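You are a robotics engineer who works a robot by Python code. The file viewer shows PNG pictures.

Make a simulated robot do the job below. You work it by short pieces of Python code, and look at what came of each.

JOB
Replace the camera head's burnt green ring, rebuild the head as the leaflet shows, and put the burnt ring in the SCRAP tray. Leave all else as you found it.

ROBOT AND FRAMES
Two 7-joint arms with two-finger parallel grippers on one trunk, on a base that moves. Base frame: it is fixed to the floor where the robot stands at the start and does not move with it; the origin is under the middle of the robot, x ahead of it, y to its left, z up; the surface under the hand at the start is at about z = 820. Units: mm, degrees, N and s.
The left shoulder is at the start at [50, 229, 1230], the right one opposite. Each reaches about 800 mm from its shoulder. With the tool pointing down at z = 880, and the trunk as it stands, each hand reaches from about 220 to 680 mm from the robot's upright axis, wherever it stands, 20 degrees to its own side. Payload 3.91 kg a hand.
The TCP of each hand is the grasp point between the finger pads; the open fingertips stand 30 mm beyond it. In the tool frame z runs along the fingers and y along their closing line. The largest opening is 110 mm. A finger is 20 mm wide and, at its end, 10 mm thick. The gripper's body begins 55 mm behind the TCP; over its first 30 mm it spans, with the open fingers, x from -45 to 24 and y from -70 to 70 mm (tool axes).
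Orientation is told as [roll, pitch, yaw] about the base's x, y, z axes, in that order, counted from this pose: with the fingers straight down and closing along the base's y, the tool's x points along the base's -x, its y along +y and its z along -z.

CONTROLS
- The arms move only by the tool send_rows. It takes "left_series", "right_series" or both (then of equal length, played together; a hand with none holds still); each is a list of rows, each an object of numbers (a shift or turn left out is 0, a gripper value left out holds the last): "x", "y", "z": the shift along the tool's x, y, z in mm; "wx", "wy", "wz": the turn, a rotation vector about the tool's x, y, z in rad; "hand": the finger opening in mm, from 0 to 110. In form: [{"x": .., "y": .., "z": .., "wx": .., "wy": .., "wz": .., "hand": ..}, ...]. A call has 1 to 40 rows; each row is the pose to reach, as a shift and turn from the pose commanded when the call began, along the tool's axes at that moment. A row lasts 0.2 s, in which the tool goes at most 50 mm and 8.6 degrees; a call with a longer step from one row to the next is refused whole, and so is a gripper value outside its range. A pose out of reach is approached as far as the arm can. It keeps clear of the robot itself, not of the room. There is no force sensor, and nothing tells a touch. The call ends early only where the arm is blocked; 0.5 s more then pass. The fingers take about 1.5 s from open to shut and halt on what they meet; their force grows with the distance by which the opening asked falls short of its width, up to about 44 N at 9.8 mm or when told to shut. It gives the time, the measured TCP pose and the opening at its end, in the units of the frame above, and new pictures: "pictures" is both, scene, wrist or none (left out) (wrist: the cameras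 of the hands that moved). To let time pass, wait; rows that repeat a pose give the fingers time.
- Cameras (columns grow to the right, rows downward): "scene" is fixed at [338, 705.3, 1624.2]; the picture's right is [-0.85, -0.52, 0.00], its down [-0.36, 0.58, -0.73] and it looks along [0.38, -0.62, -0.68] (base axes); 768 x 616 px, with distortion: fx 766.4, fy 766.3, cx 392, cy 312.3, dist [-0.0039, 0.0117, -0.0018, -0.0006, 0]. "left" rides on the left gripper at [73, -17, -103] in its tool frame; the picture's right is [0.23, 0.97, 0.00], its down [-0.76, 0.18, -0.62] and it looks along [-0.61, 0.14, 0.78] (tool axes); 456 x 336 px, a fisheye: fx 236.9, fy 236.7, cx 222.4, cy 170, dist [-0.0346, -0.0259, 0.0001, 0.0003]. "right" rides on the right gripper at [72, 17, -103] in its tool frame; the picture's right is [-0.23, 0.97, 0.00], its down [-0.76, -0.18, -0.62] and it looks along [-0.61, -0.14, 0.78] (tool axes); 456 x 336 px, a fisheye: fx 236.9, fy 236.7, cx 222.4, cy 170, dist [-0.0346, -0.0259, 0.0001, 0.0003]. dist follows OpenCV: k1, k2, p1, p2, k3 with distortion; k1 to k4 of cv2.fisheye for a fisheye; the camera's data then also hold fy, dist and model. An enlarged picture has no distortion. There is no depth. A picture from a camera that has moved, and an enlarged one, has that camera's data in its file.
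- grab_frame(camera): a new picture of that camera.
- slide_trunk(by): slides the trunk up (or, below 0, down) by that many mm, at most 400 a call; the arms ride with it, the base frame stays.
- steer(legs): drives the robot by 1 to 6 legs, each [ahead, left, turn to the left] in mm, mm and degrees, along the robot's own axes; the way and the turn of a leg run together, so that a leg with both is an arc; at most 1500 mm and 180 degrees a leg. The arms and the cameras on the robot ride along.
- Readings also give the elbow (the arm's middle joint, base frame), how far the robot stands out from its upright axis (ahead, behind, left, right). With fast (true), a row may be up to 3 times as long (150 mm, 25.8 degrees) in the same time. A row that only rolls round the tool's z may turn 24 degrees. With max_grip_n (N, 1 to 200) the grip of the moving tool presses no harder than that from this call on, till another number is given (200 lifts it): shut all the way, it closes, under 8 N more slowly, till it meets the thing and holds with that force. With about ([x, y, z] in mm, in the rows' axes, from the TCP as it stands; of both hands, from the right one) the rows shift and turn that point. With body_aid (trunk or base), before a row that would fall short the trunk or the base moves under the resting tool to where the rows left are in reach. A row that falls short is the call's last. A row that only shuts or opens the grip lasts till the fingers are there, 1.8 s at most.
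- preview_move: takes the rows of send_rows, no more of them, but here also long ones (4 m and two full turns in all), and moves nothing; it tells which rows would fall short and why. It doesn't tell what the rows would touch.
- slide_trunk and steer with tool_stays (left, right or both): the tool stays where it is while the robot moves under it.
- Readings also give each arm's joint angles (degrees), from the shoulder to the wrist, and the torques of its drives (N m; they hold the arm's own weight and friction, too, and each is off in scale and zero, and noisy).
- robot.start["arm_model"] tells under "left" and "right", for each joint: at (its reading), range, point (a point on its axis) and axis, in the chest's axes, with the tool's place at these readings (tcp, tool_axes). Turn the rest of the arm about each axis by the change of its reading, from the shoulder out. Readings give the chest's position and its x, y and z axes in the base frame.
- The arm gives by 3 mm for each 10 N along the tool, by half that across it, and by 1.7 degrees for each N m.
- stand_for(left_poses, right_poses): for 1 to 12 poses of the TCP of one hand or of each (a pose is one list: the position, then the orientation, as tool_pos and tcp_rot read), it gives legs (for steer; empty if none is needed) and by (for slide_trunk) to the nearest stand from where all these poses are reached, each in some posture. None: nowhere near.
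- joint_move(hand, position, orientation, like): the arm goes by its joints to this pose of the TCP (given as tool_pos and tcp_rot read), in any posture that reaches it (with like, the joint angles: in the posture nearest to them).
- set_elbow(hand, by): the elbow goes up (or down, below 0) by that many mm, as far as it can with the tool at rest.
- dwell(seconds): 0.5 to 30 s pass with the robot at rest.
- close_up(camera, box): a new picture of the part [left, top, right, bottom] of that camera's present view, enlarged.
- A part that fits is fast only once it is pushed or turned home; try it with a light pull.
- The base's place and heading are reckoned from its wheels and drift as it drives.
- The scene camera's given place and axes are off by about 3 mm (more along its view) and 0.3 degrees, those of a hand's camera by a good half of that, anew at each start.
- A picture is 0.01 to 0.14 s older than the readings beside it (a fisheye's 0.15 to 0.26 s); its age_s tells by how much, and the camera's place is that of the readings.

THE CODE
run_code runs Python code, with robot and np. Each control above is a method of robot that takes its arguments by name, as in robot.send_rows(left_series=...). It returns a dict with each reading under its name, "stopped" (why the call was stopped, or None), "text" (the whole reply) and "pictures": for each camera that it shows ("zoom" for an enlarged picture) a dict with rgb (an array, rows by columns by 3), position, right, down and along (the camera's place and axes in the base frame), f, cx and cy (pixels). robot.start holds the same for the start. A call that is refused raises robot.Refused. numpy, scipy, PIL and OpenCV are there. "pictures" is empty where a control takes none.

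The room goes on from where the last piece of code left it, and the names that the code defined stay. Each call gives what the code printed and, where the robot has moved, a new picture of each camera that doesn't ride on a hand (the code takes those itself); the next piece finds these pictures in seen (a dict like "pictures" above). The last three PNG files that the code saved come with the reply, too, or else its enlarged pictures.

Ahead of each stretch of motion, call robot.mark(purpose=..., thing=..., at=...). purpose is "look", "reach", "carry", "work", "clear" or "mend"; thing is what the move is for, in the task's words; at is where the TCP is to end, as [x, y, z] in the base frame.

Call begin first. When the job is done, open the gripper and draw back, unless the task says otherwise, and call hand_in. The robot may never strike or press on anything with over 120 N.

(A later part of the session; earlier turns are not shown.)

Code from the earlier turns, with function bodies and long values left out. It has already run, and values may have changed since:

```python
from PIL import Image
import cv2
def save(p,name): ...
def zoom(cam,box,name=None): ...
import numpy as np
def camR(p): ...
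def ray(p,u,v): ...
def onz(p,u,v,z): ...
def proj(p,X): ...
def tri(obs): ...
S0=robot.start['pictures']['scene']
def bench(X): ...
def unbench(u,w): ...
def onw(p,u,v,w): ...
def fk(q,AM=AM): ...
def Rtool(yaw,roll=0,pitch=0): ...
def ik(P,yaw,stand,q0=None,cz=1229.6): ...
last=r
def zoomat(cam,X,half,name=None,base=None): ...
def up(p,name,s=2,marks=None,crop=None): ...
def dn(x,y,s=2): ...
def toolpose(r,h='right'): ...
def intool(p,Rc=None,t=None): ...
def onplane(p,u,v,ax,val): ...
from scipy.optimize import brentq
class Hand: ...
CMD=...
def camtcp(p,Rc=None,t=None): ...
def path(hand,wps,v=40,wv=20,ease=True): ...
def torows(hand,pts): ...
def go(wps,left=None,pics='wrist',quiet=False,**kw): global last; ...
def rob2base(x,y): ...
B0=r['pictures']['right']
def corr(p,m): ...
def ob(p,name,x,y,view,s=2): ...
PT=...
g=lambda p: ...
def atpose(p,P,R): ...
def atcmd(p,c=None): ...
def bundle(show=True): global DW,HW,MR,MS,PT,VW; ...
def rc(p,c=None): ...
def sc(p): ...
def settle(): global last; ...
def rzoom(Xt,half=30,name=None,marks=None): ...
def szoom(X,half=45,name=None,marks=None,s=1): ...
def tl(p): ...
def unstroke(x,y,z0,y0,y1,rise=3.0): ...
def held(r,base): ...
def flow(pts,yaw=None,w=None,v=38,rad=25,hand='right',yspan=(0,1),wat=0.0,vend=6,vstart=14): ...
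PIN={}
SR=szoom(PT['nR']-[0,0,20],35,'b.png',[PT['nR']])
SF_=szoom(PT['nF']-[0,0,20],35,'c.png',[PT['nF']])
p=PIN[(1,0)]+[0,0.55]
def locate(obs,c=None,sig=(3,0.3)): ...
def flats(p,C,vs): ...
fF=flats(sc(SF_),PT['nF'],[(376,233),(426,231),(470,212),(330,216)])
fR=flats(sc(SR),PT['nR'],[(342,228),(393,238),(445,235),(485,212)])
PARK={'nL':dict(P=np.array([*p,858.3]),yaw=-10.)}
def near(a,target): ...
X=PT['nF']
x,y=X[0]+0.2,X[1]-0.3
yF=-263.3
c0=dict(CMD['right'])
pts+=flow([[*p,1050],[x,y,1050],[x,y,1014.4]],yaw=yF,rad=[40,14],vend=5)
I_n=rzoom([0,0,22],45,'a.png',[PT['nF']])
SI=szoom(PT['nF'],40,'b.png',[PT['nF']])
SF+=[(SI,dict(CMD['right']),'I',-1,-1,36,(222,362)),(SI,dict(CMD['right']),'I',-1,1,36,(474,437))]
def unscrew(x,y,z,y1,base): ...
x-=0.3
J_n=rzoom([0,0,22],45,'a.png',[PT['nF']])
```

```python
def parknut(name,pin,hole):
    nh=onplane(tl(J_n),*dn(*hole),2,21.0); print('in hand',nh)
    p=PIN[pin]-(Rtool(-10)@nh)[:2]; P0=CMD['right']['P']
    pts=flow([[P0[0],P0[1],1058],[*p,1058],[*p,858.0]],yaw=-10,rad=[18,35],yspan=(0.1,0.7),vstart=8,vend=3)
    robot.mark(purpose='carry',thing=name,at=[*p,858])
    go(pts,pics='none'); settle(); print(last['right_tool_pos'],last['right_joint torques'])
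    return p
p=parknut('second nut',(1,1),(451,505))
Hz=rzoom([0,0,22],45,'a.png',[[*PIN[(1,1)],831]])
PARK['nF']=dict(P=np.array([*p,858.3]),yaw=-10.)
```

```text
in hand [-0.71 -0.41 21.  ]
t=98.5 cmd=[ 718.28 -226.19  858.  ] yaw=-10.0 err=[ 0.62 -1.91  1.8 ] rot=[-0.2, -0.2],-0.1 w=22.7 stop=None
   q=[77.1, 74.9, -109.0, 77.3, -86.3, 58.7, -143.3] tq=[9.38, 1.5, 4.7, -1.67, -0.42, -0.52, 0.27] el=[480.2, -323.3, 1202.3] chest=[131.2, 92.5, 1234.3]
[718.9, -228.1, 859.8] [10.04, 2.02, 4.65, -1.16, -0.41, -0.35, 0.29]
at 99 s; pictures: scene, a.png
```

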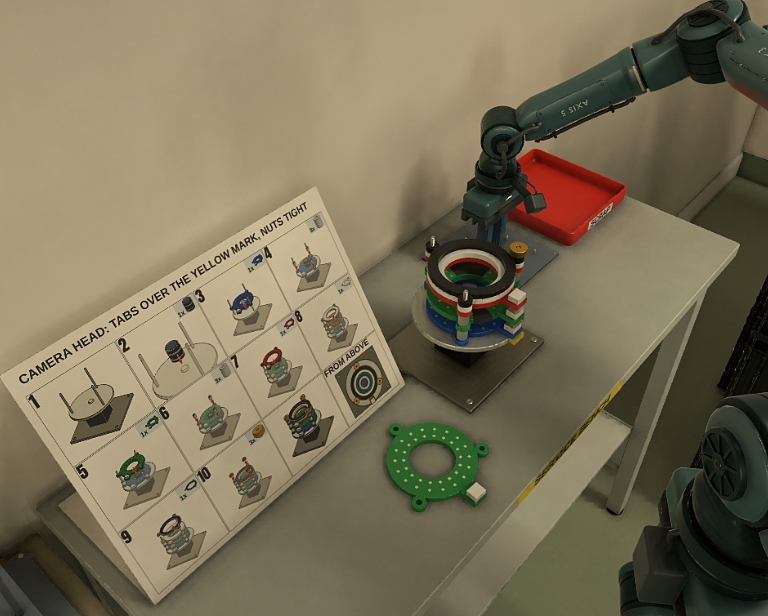

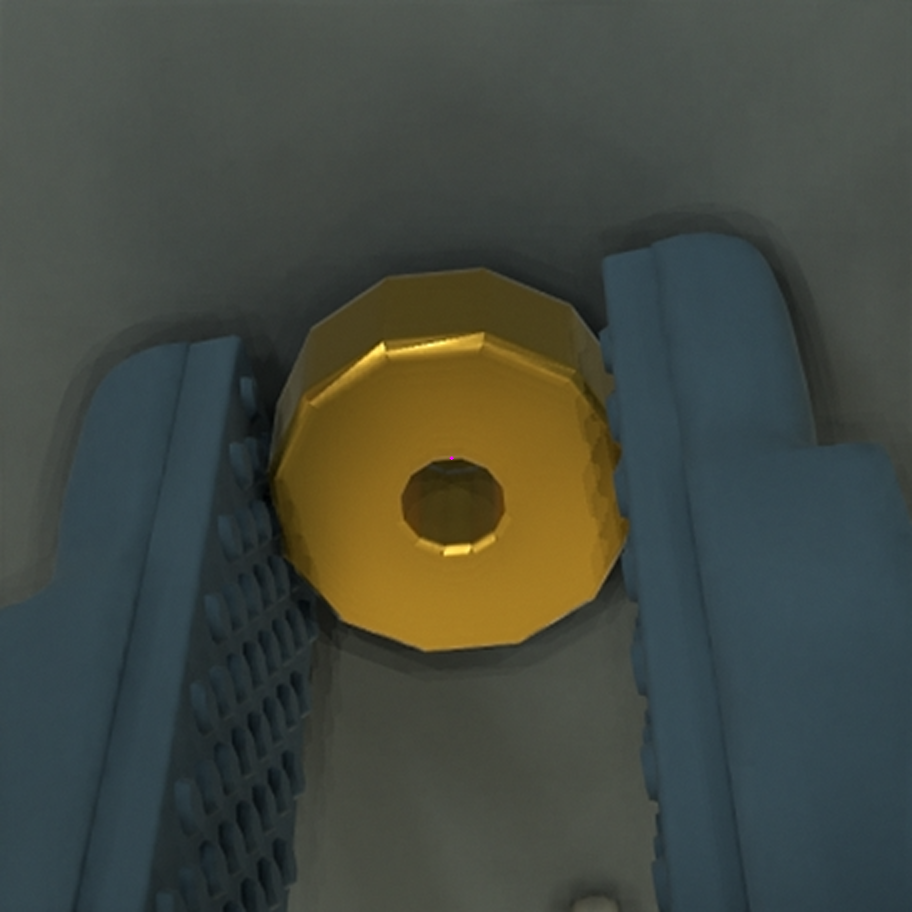

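```python
def chain(*segs):
    """segs: kwargs for flow, played one after another"""
    c0=dict(CMD['right']); out=[]
    for s in segs:
        pts=flow(**s); out+=pts; CMD['right']=dict(P=pts[-1][0],yaw=pts[-1][1],w=pts[-1][2])
    CMD['right']=c0; return out
def send(pts,**kw):
    r=None
    while len(pts)>0:
        r=go(pts[:40],pics='none',**kw); pts=pts[40:]
        if r['stopped']: break
    return r
x,y=PT['nR'][0]+0.1,PT['nR'][1]-0.2
robot.mark(purpose='clear',thing='second nut',at=[*p,858.5])
go([dict(w=36,n=1)],pics='none',quiet=True)
pts=chain(dict(pts=[[*p,960]],vend=38,vstart=14),dict(pts=[[*p,1050],[x,y,1050],[x,y,1014.4]],yaw=-263.3,rad=[45,14],vend=5))
print(len(pts))
robot.mark(purpose='reach',thing='third nut',at=[x,y,1014.4])
send(pts); settle()
I_n=rzoom([0,0,22],45,'a.png',[PT['nR']])
SI=szoom(PT['nR'],40,'b.png',[PT['nR']])
print(last['right_joint torques'])
```

```text
34
t=106.8 cmd=[ 612.21  -62.14 1014.4 ] yaw=-263.3 err=[0.59 1.84 0.3 ] rot=[0.0, 0.1],-0.1 w=36.4 stop=None
   q=[90.4, 76.9, -96.4, 119.2, -92.8, 84.8, 150.3] tq=[9.88, 0.02, 6.11, -0.84, -0.48, -0.23, 0.32] el=[477.0, -328.9, 1233.4] chest=[131.3, 93.5, 1233.1]
[10.52, 0.12, 6.0, -0.35, -0.38, -0.13, 0.23]
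at 107 s; pictures: scene, a.png, b.png
```

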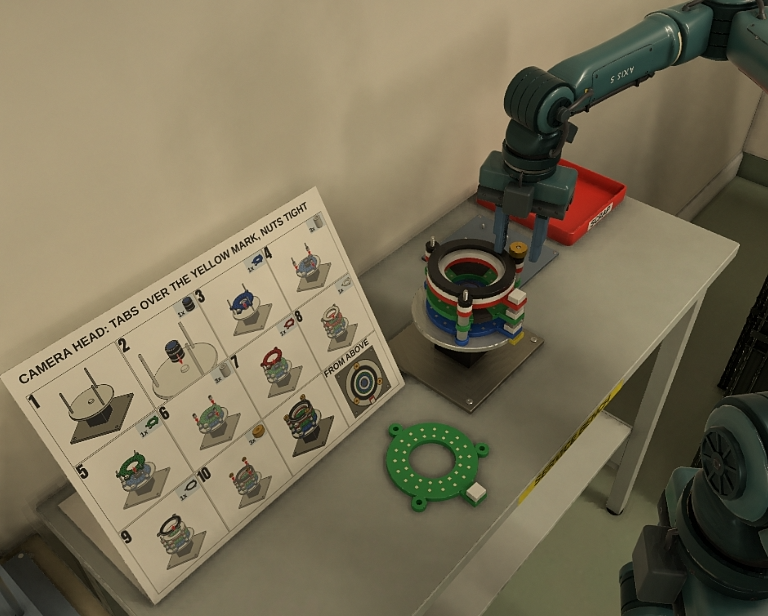

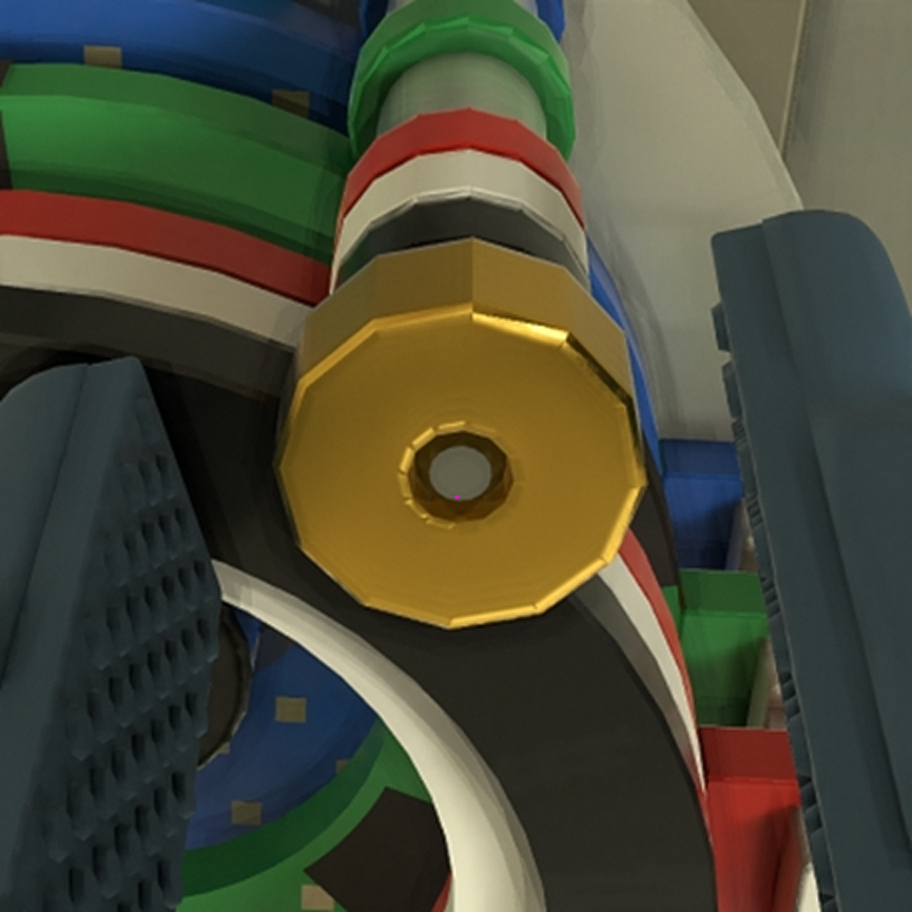

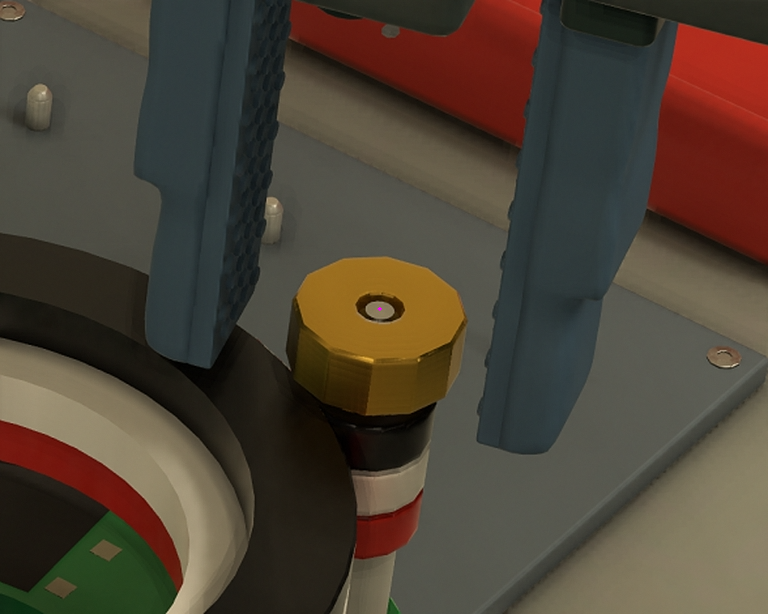

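```python
nt=onplane(tl(I_n),*dn(460,473),2,21.0); print(nt); d=Rtool(CMD['right']['yaw'])@nt
x+=0.8*d[0]; y+=0.8*d[1]; print(x,y)
robot.mark(purpose='work',thing='third nut',at=[x,y,1021])
def unscrew(x,y,z,y1,base):
    T=y1-CMD['right']['yaw']
    r=go([dict(P=[x,y,z],w=30,n=1),dict(w=0,n=1),dict(P=[x,y,z+T/360],yaw=y1,wv=23.6)],pics='none')
    for k in range(5):
        if r['stopped']: break
        pull=2.2 if T+330>1400 else 0
        r=unstroke(x,y,z+T/360,y1-330,y1,330/360+pull); T+=330
        h=held(r,base); print(T,np.round(h,2))
        if pull and h[0]+h[1]<2: break
    return T
T=unscrew(x,y,1014.4,51.7,(10.3,6.05)); settle()
J_n=rzoom([0,0,22],45,'a.png',[PT['nR']])
SJ=szoom(PT['nR'],40,'b.png',[PT['nR']])
```

```text
[ 1.47  0.69 21.  ]
611.7980170801382 -63.36673918736054
t=111.1 cmd=[ 611.8   -63.37 1015.27] yaw=51.7 err=[1.4  1.37 0.73] rot=[0.1, -0.2],0.2 w=21.2 stop=None
   q=[93.2, 77.5, -99.2, 119.4, -92.2, 84.2, -165.3] tq=[9.61, 1.18, 5.62, -1.52, -0.76, 0.68, 0.23] el=[472.0, -330.3, 1236.0] chest=[131.4, 94.0, 1233.4]
t=118.8 cmd=[ 611.8   -63.37 1016.19] yaw=51.7 err=[1.5  0.27 0.31] rot=[0.1, -0.2],0.2 w=22.7 stop=None
   q=[94.1, 77.6, -99.9, 119.6, -92.1, 84.2, -165.3] tq=[10.54, 0.14, 6.7, -1.26, -0.65, 0.21, 0.24] el=[473.7, -329.7, 1236.0] chest=[132.6, 93.5, 1233.5]
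645.0 [0.24 0.65]
t=126.7 cmd=[ 611.8   -63.37 1017.11] yaw=51.7 err=[ 0.3  -0.93  1.09] rot=[0.4, 0.2],0.1 w=22.2 stop=None
   q=[92.9, 77.5, -98.5, 119.3, -92.0, 84.8, -165.4] tq=[10.6, 0.04, 6.66, -1.68, -1.15, 0.28, 0.25] el=[477.2, -327.2, 1234.5] chest=[131.8, 92.5, 1233.4]
975.0 [0.3  0.61]
t=134.4 cmd=[ 611.8   -63.37 1018.02] yaw=51.7 err=[1.1  0.47 0.48] rot=[0.0, 0.2],0.2 w=21.3 stop=None
   q=[96.0, 77.3, -101.7, 119.4, -91.6, 84.4, -165.3] tq=[9.79, -0.4, 5.91, -1.03, -0.77, 0.27, 0.22] el=[479.0, -328.8, 1238.9] chest=[131.9, 93.2, 1232.9]
1305.0 [-0.51 -0.14]
t=142.1 cmd=[ 611.8   -63.37 1021.14] yaw=51.7 err=[-0.5  -1.23  1.56] rot=[0.2, -0.2],0.1 w=22.3 stop=None
   q=[93.3, 77.9, -98.7, 119.9, -92.1, 84.7, -165.2] tq=[9.69, -1.04, 5.89, -0.38, -0.47, -0.03, 0.32] el=[474.5, -331.4, 1239.8] chest=[131.7, 92.6, 1236.5]
1635.0 [-0.61 -0.16]
at 143 s; pictures: scene, a.png, b.png
```

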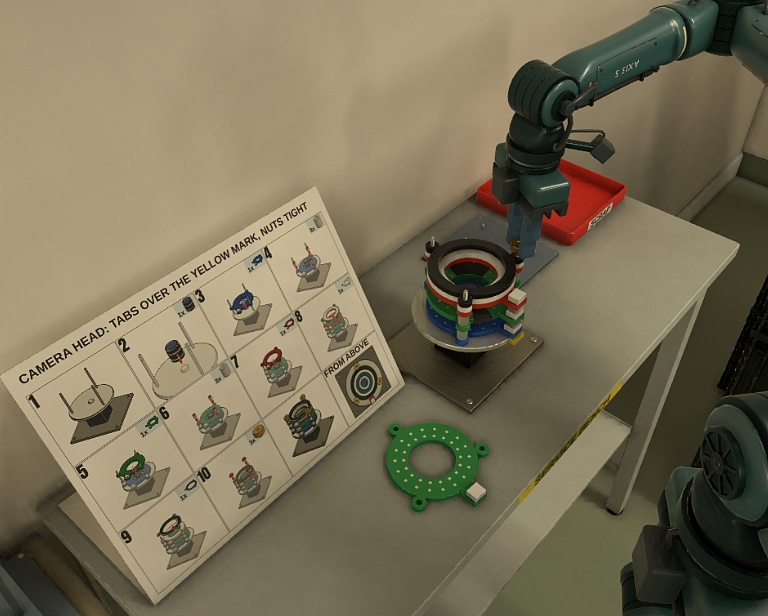

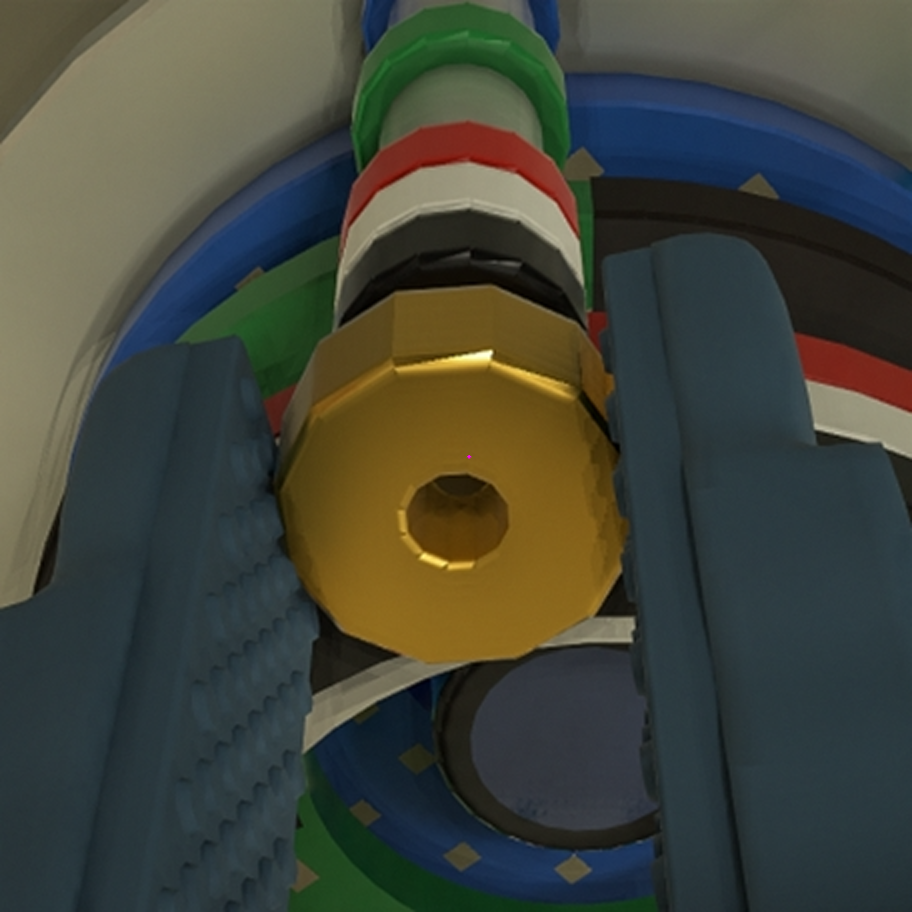

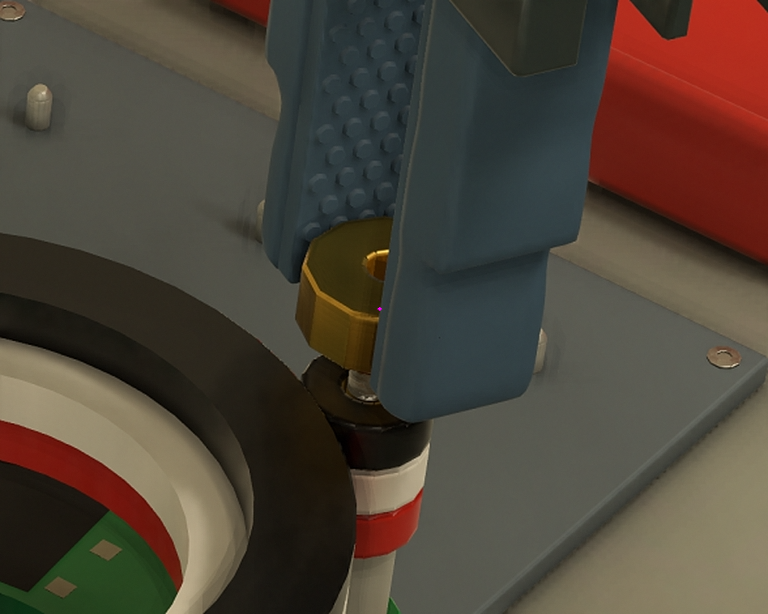

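```python
p=parknut('third nut',(1,2),(456,520))
Hz=rzoom([0,0,22],45,'a.png',[[*PIN[(1,2)],831]])
PARK['nR']=dict(P=np.array([*p,858.3]),yaw=-10.)
Hw=zoom('right',[100,0,400,220]); up(Hw,'b.png',marks=proj(rc(Hw),[[*PIN[k],831] for k in PIN]))
SK=szoom([654.6,-11.5,965],65,'c.png')
```

```text
in hand [-1.88 -0.35 21.  ]
t=146.8 cmd=[ 707.85 -275.08  858.  ] yaw=-10.0 err=[ 1.75 -0.12  1.8 ] rot=[0.0, 0.0],0.0 w=22.3 stop=None
   q=[76.2, 79.1, -110.1, 74.8, -83.1, 57.0, -151.4] tq=[8.26, 1.78, 4.45, -1.56, -0.31, -0.32, 0.23] el=[462.8, -340.1, 1210.1] chest=[131.2, 92.9, 1236.0]
[709.6, -275.2, 859.8] [9.01, 2.21, 4.32, -1.25, -0.36, -0.32, 0.28]
at 147 s; pictures: scene, a.png, b.png, c.png
```

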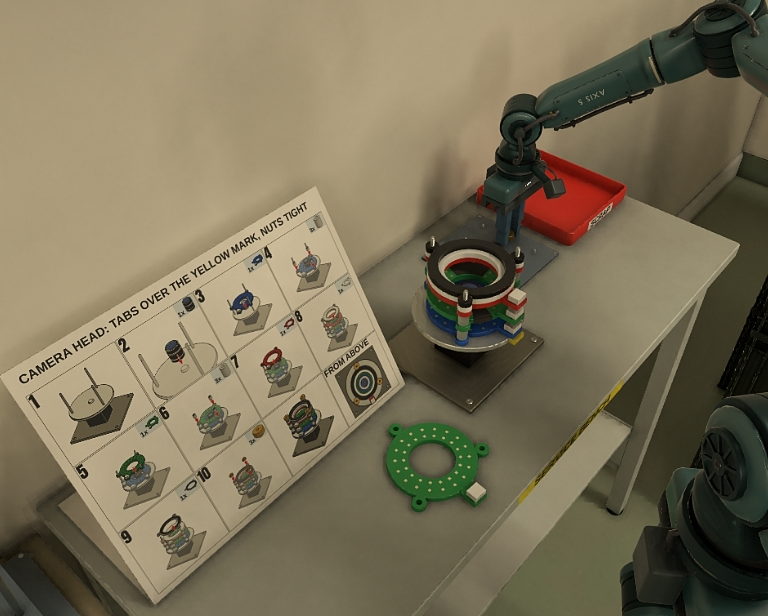

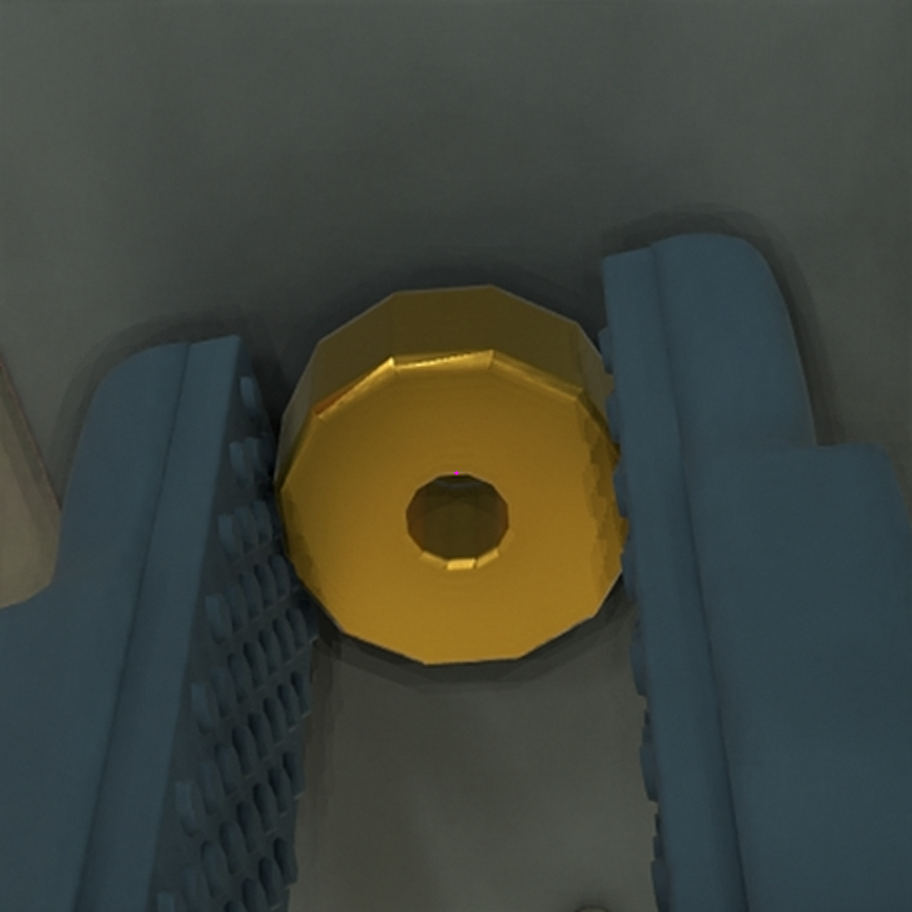

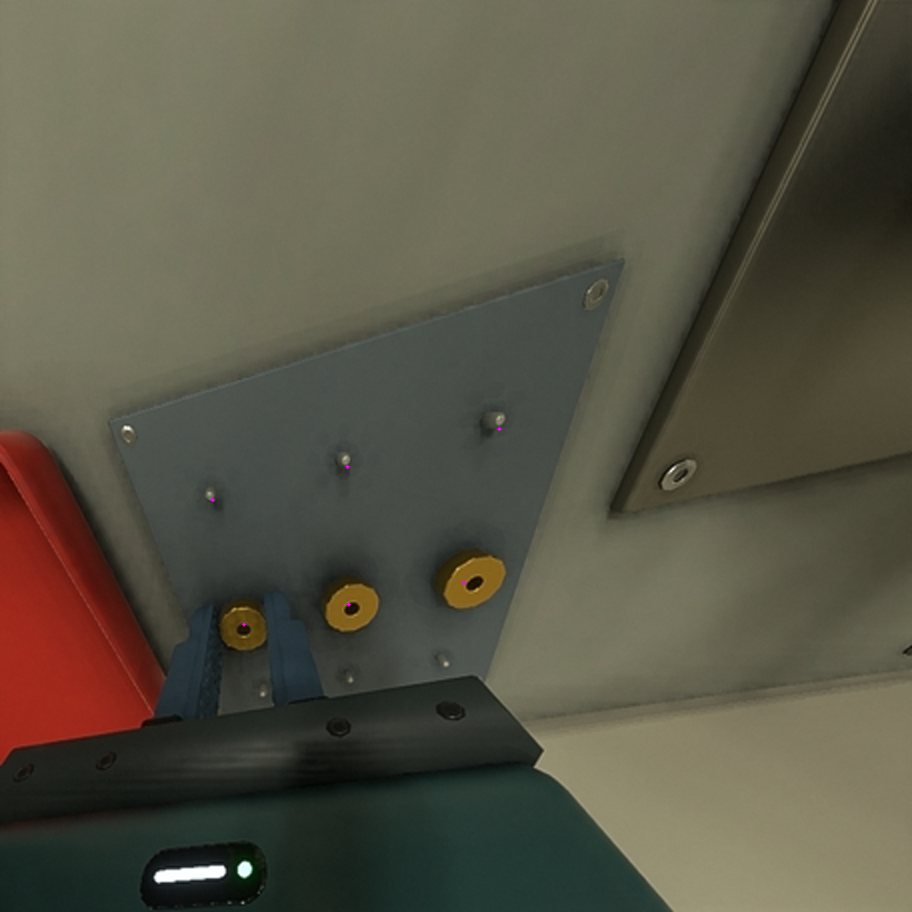

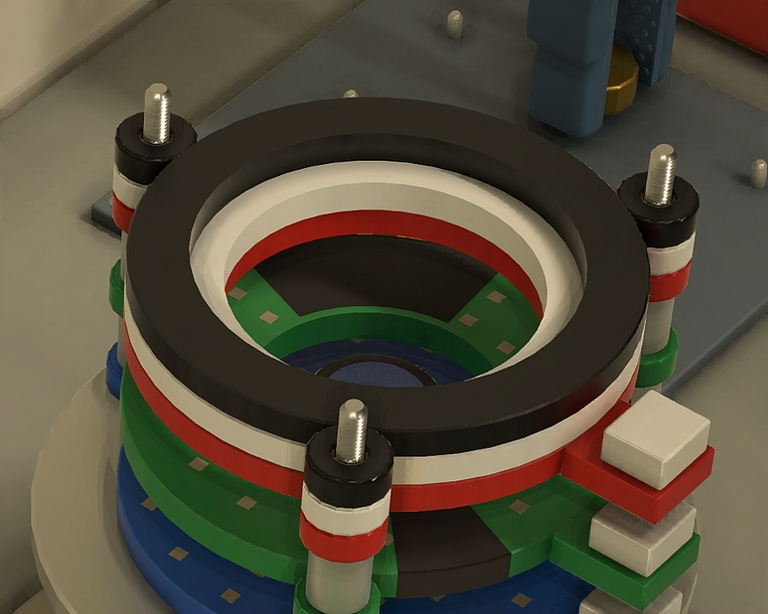

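```python
POST={k:np.array(PT[k]) for k in ['nF','nL','nR']}
C=np.mean([POST[k] for k in POST],0); print(C,[np.degrees(np.arctan2(*(POST[k]-C)[[1,0]])) for k in POST])
def circ(c,r,z,n=72,a0=0,a1=360):
    a=np.radians(np.linspace(a0,a1,n)); return np.c_[c[0]+r*np.cos(a),c[1]+r*np.sin(a),np.full(n,z)]
def ov(p,curves,name,s=2,cam=None,crop=None):
    q=cam if cam is not None else p
    im=cv2.resize(p['rgb'],None,fx=s,fy=s,interpolation=cv2.INTER_CUBIC)
    for X in curves:
        for m in proj(q,X):
            c=((m[0]+.5)*s-.5,(m[1]+.5)*s-.5)
            if abs(c[0])<5000 and abs(c[1])<5000: cv2.circle(im,(int(round(c[0]*16)),int(round(c[1]*16))),16,(255,0,255),-1,cv2.LINE_AA,4)
    if crop: im=im[crop[1]:crop[3],crop[0]:crop[2]]
    Image.fromarray(im).save(name)
ov(SK,[circ(C,58,979.6),circ(C,44,979.6),circ(C,36,971.6),circ(C,58,971.6,30,60,200),circ(C,58,963.6,30,60,200),circ(C,58,955.6,30,60,200),circ(C,58,937.6,30,60,200),circ(C,30,937.6,30,-130,0),circ(C,36,963.6,30,-130,0)],'a.png',cam=sc(SK))
```

```text
[654.55 -11.43 993.32] [np.float64(-10.056345653894452), np.float64(109.95210214963868), np.float64(-130.04087622358654)]
at 147 s; pictures: a.png
```

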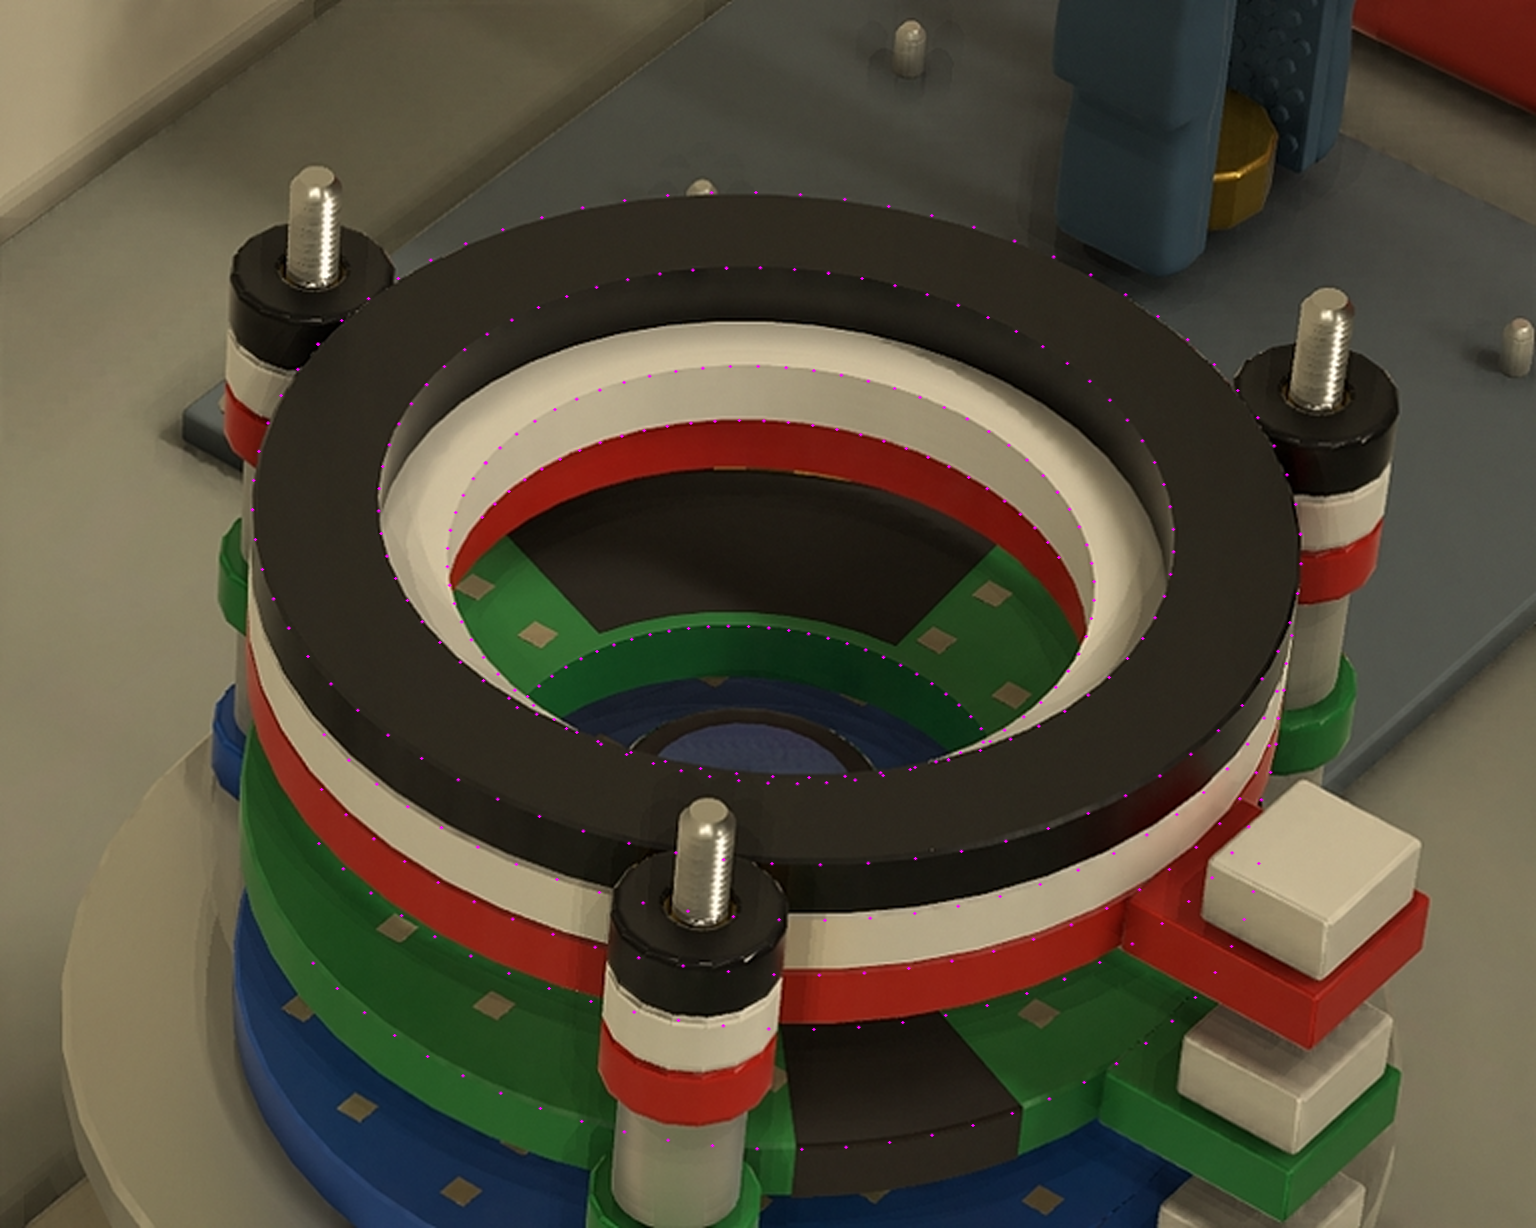

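```python
print('corner',bench(onz(sc(S0),738,243,819)),bench(onz(sc(S0),520,502,819)),bench(onz(sc(S0),545,341,826)))
YR=-160.05; er=np.array([np.cos(np.radians(-70.05)),np.sin(np.radians(-70.05))])
RM={'black':50.4,'white':46.3,'red':46.3,'green':43.15}
g=C[:2]+RM['black']*er
robot.mark(purpose='clear',thing='third nut',at=[*p,858.5])
go([dict(w=34,n=1)],pics='none',quiet=True)
pts=chain(dict(pts=[[*p,930]],vend=38,vstart=14),dict(pts=[[*p,1040],[*g,1040],[*g,1004]],yaw=YR,rad=[50,16],vend=4,yspan=(0,0.9)))
print(len(pts))
robot.mark(purpose='reach',thing='black ring',at=[*g,1004])
send(pts); settle()
def ringcurves(Cc,rin,zt,ang=-10.05):
    cs=[circ(Cc,58,zt,90),circ(Cc,rin,zt,72)]
    for k in range(3):
        a=np.radians(ang+120*k); cs.append(circ(Cc[:2]+66*np.array([np.cos(a),np.sin(a)]),3.7,zt,10))
    return cs
K_w=zoom('right',[60,0,290,200]); ov(K_w,ringcurves(C,44,979.6)+[np.array(list(POST.values()))],'a.png',cam=rc(K_w))
K_n=rzoom([0,0,24],45); ov(K_n,ringcurves(C,44,979.6),'b.png',cam=rc(K_n))
SK2=szoom([*g,975],40,'c.png')
```

```text
corner [ 454.89 -397.68] [436.82 265.72] [564.85  21.75]
24
t=153.0 cmd=[ 671.75  -58.8  1004.  ] yaw=-160.1 err=[ 1.15 -1.4   0.1 ] rot=[0.2, -0.1],0.1 w=34.5 stop=None
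   q=[94.1, 70.5, -102.1, 104.8, -90.8, 81.9, 38.9] tq=[11.98, -0.95, 6.41, -0.59, -0.46, -0.23, 0.25] el=[503.9, -303.1, 1235.7] chest=[131.5, 93.2, 1233.2]
at 154 s; pictures: scene, a.png, b.png, c.png
```

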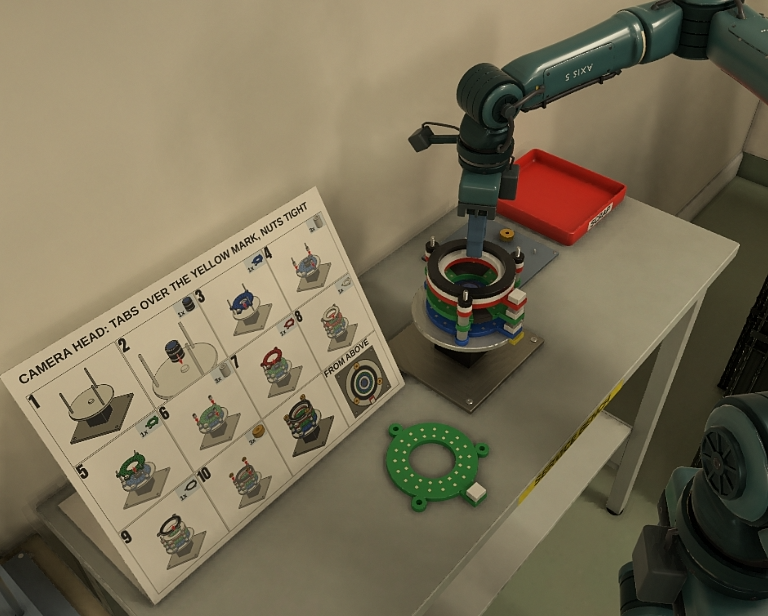

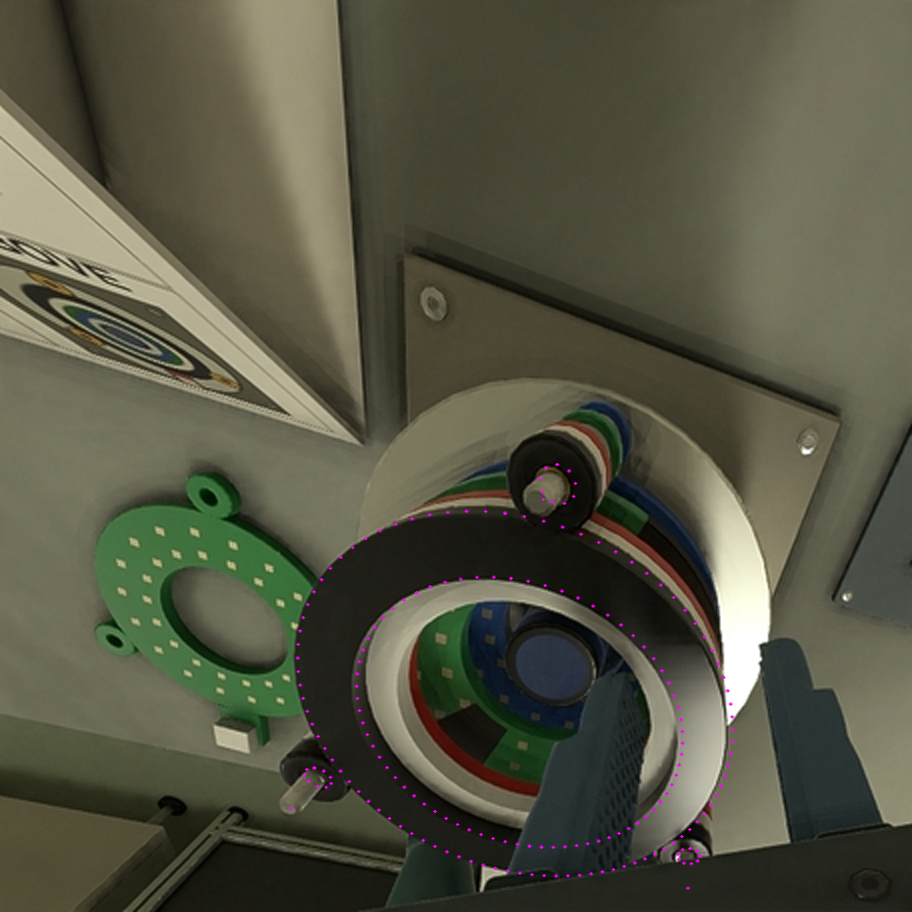

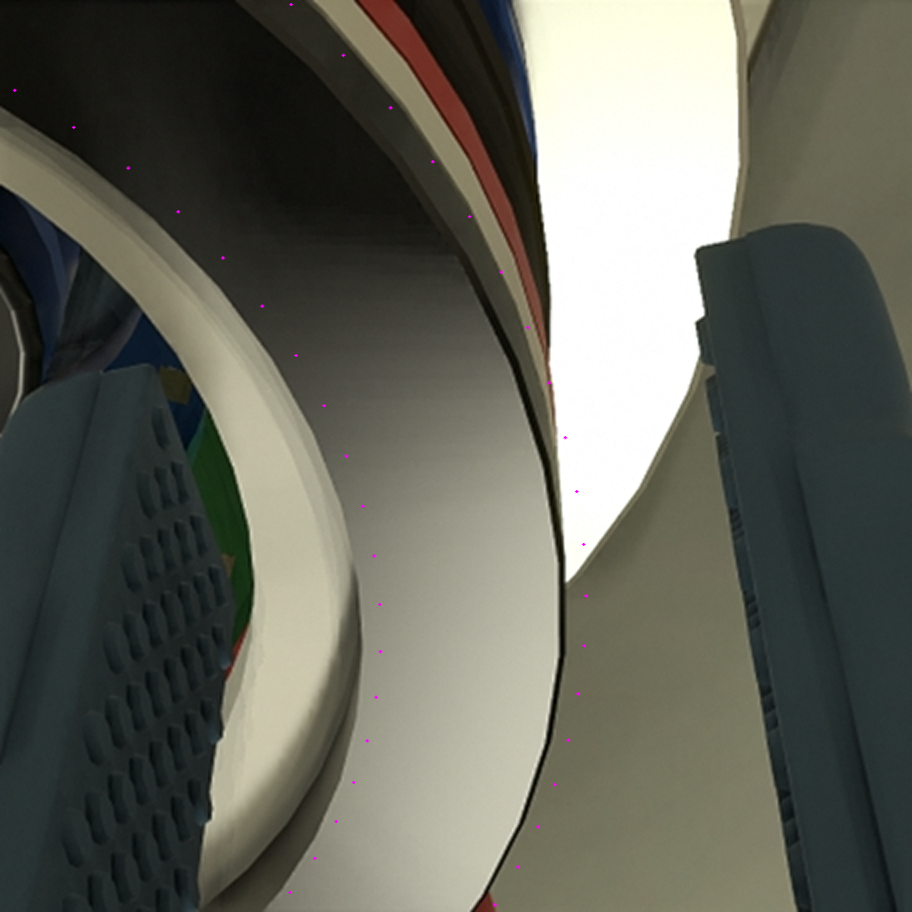

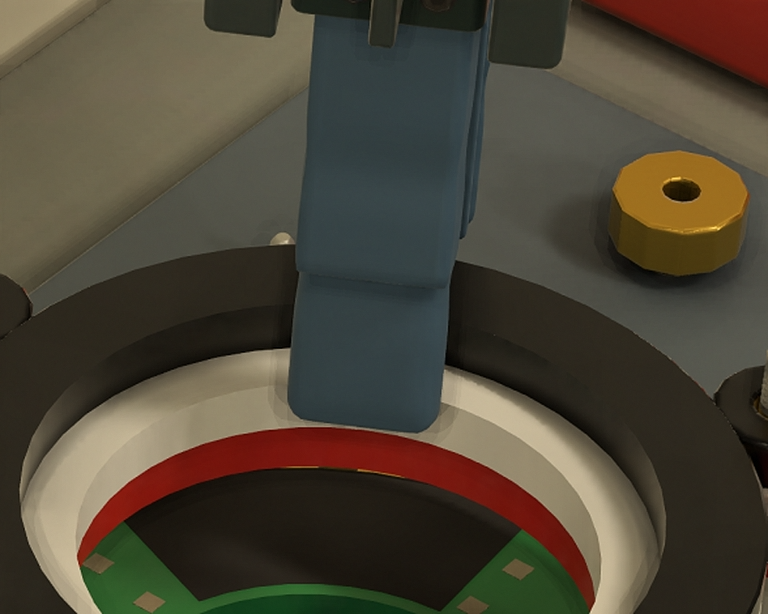

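```python
g2=g-1.3*er
robot.mark(purpose='reach',thing='black ring',at=[*g2,1003.6])
go([dict(P=[*g2,1003.6],w=24,n=1),dict(w=0,n=1)],pics='none'); settle(); print(last['right_tool_pos'],last['right_width'],last['right_joint torques'])
def tiles(ps,name,marks=None,cams=None):
    ims=[]
    for i,p in enumerate(ps):
        im=p['rgb']
        if im.shape[1]!=456:
            h,w=im.shape[:2]; im=im[h//2-228:h//2+228,w//2-228:w//2+228]
        ims.append(im)
    while len(ims)%2: ims.append(np.zeros_like(ims[0]))
    Image.fromarray(np.vstack([np.hstack(ims[i:i+2]) for i in range(0,len(ims),2)])).save(name)
def wzoom(X,half=20):
    """right camera zoom about a base-frame point"""
    u,v=proj(rc(B0),X)[0]
    return zoom('right',[int(round(max(0,u-half))),int(round(max(0,v-half))),int(round(min(456,u+half))),int(round(min(336,v+half)))])
KF=wzoom(POST['nF']-[0,0,8],28); KL=wzoom(POST['nL']-[0,0,8],28)
ov(KF,ringcurves(C,44,979.6)+[np.array(list(POST.values()))],'a.png',cam=rc(KF))
ov(KL,ringcurves(C,44,979.6)+[np.array(list(POST.values()))],'b.png',cam=rc(KL))
K_n=rzoom([0,0,24],45); ov(K_n,ringcurves(C,44,979.6),'c.png',cam=rc(K_n))
```

```text
t=154.4 cmd=[ 671.3   -57.58 1003.6 ] yaw=-160.1 err=[ 0.8  -1.52  0.8 ] rot=[0.2, -0.1],-0.0 w=14.4 stop=None
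   q=[94.1, 70.3, -102.0, 105.1, -90.9, 81.9, 39.3] tq=[11.89, -1.23, 6.25, -0.58, -0.3, -0.22, 0.25] el=[503.9, -303.1, 1235.7] chest=[131.4, 93.2, 1233.2]
[672.1, -59.1, 1004.4] 14.4 [11.88, -1.04, 6.28, -0.44, -0.29, -0.24, 0.22]
at 155 s; pictures: scene, a.png, b.png, c.png
```

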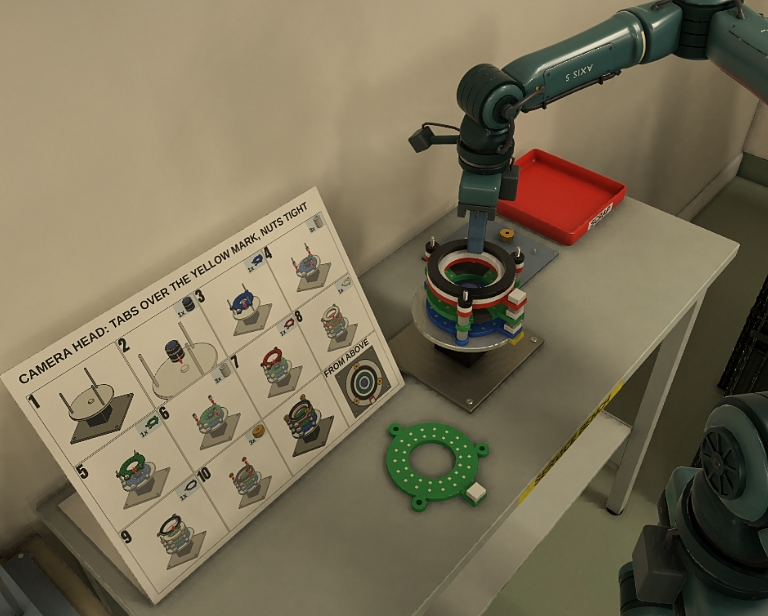

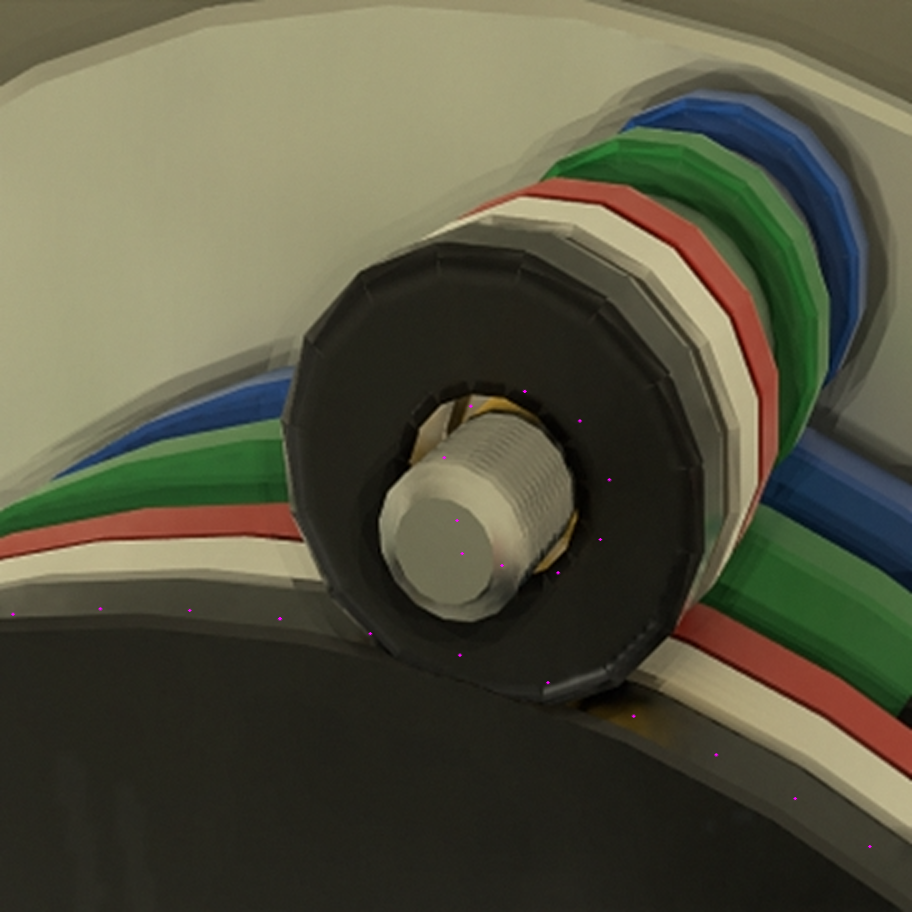

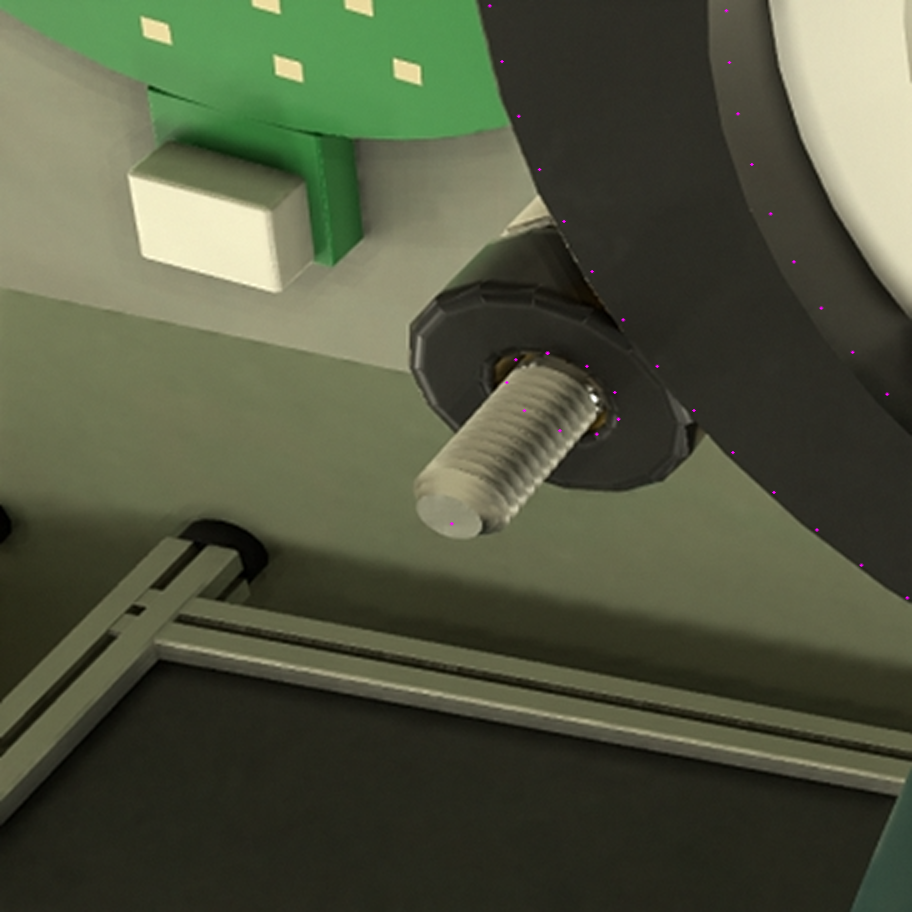

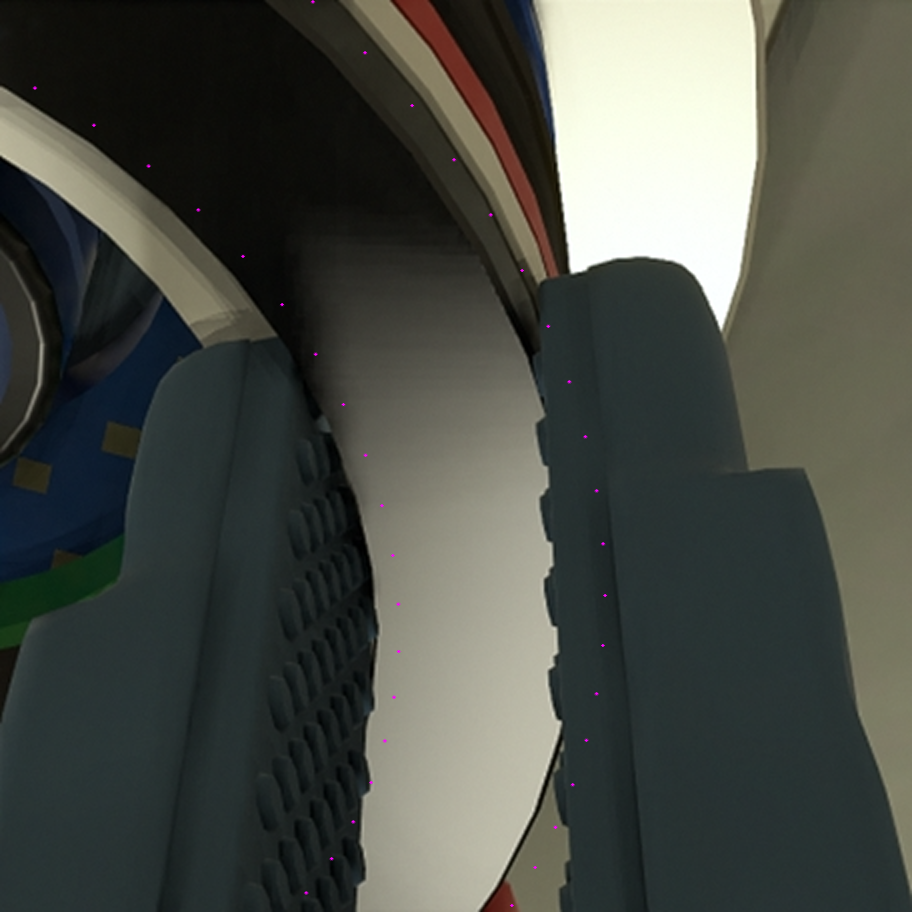

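```python
def ears(pF,qF,pL,qL,z=None):
    """in-hand ear centres (tool frame), ring taken as level"""
    f=lambda z:(onplane(tl(pF),*dn(*qF),2,z),onplane(tl(pL),*dn(*qL),2,z))
    zz=brentq(lambda z:np.linalg.norm(f(z)[0]-f(z)[1])-114.32,0,60)
    a,b=f(zz if z is None else z); print('ears',a,b,'z by size',round(zz,2))
    m=(a+b)/2; d=(a-b)/np.linalg.norm(a-b); n=np.array([-d[1],d[0],0]); 
    if n[0]>0: n=-n
    c=m+n*33.0; ang=np.degrees(np.arctan2(d[1],d[0]))-60
    print('centre',c,'turn',round(ang,2)); return c,ang
ears(KF,(492,474),KL,(552,388))
locate([(KF,POST['nF'],(445,556)),(KL,POST['nL'],(450,516))],sig=(2,0.15))
SPOT={'black':unbench(570,-50),'white':unbench(528,-186),'red':unbench(575,-320)}
ZT=819.0
def parkring(name,zbot,zgrip,lift=1042):
    P0=CMD['right']['P']; t=SPOT[name]+RM[name]*er; z=ZT+(zgrip-zbot)-0.6
    pts=chain(dict(pts=[[P0[0],P0[1],lift-10]],vstart=5,v=16,vend=16),dict(pts=[[P0[0],P0[1],lift+6],[*t,lift+6],[*t,z]],rad=[14,26],vstart=16,vend=3))
    robot.mark(purpose='carry',thing=name+' ring',at=[*t,z])
    send(pts); settle(); print(last['right_tool_pos'],last['right_width'],last['right_joint torques'])
    PARK[name]=dict(P=np.array([*t,z]),yaw=YR)
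parkring('black',971.6,1004.0)
def earviews(rm):
    return rzoom([57.2,-rm+33,24],28),rzoom([0,-rm-66,24],28)
KF2,KL2=earviews(50.4); up(KF2,'a.png'); up(KL2,'b.png')
SK2=szoom([*SPOT['black'],830],70,'c.png')
```

```text
ears [ 57.78 -17.71  24.9 ] [   0.15 -116.44   24.9 ] z by size 24.9
centre [  0.47 -50.44  24.9 ] turn -0.28
offset [ 0.44 -0.9   1.1 ] rot [ 0.02  0.01 -0.02] res [0.02 0.02]
t=159.7 cmd=[ 568.   -202.34  850.8 ] yaw=-160.1 err=[ 0.5  -0.86  0.3 ] rot=[0.2, 0.0],0.1 w=14.4 stop=None
   q=[81.3, 92.7, -121.0, 113.3, -107.9, 54.0, 31.0] tq=[4.97, 1.08, 3.76, 0.21, -0.24, -0.08, 0.23] el=[401.5, -377.2, 1221.9] chest=[131.4, 93.3, 1233.7]
[568.3, -203.2, 851.1] 14.4 [5.42, 2.03, 3.74, 0.51, -0.42, -0.15, 0.25]
at 160 s; pictures: scene, a.png, b.png, c.png
```

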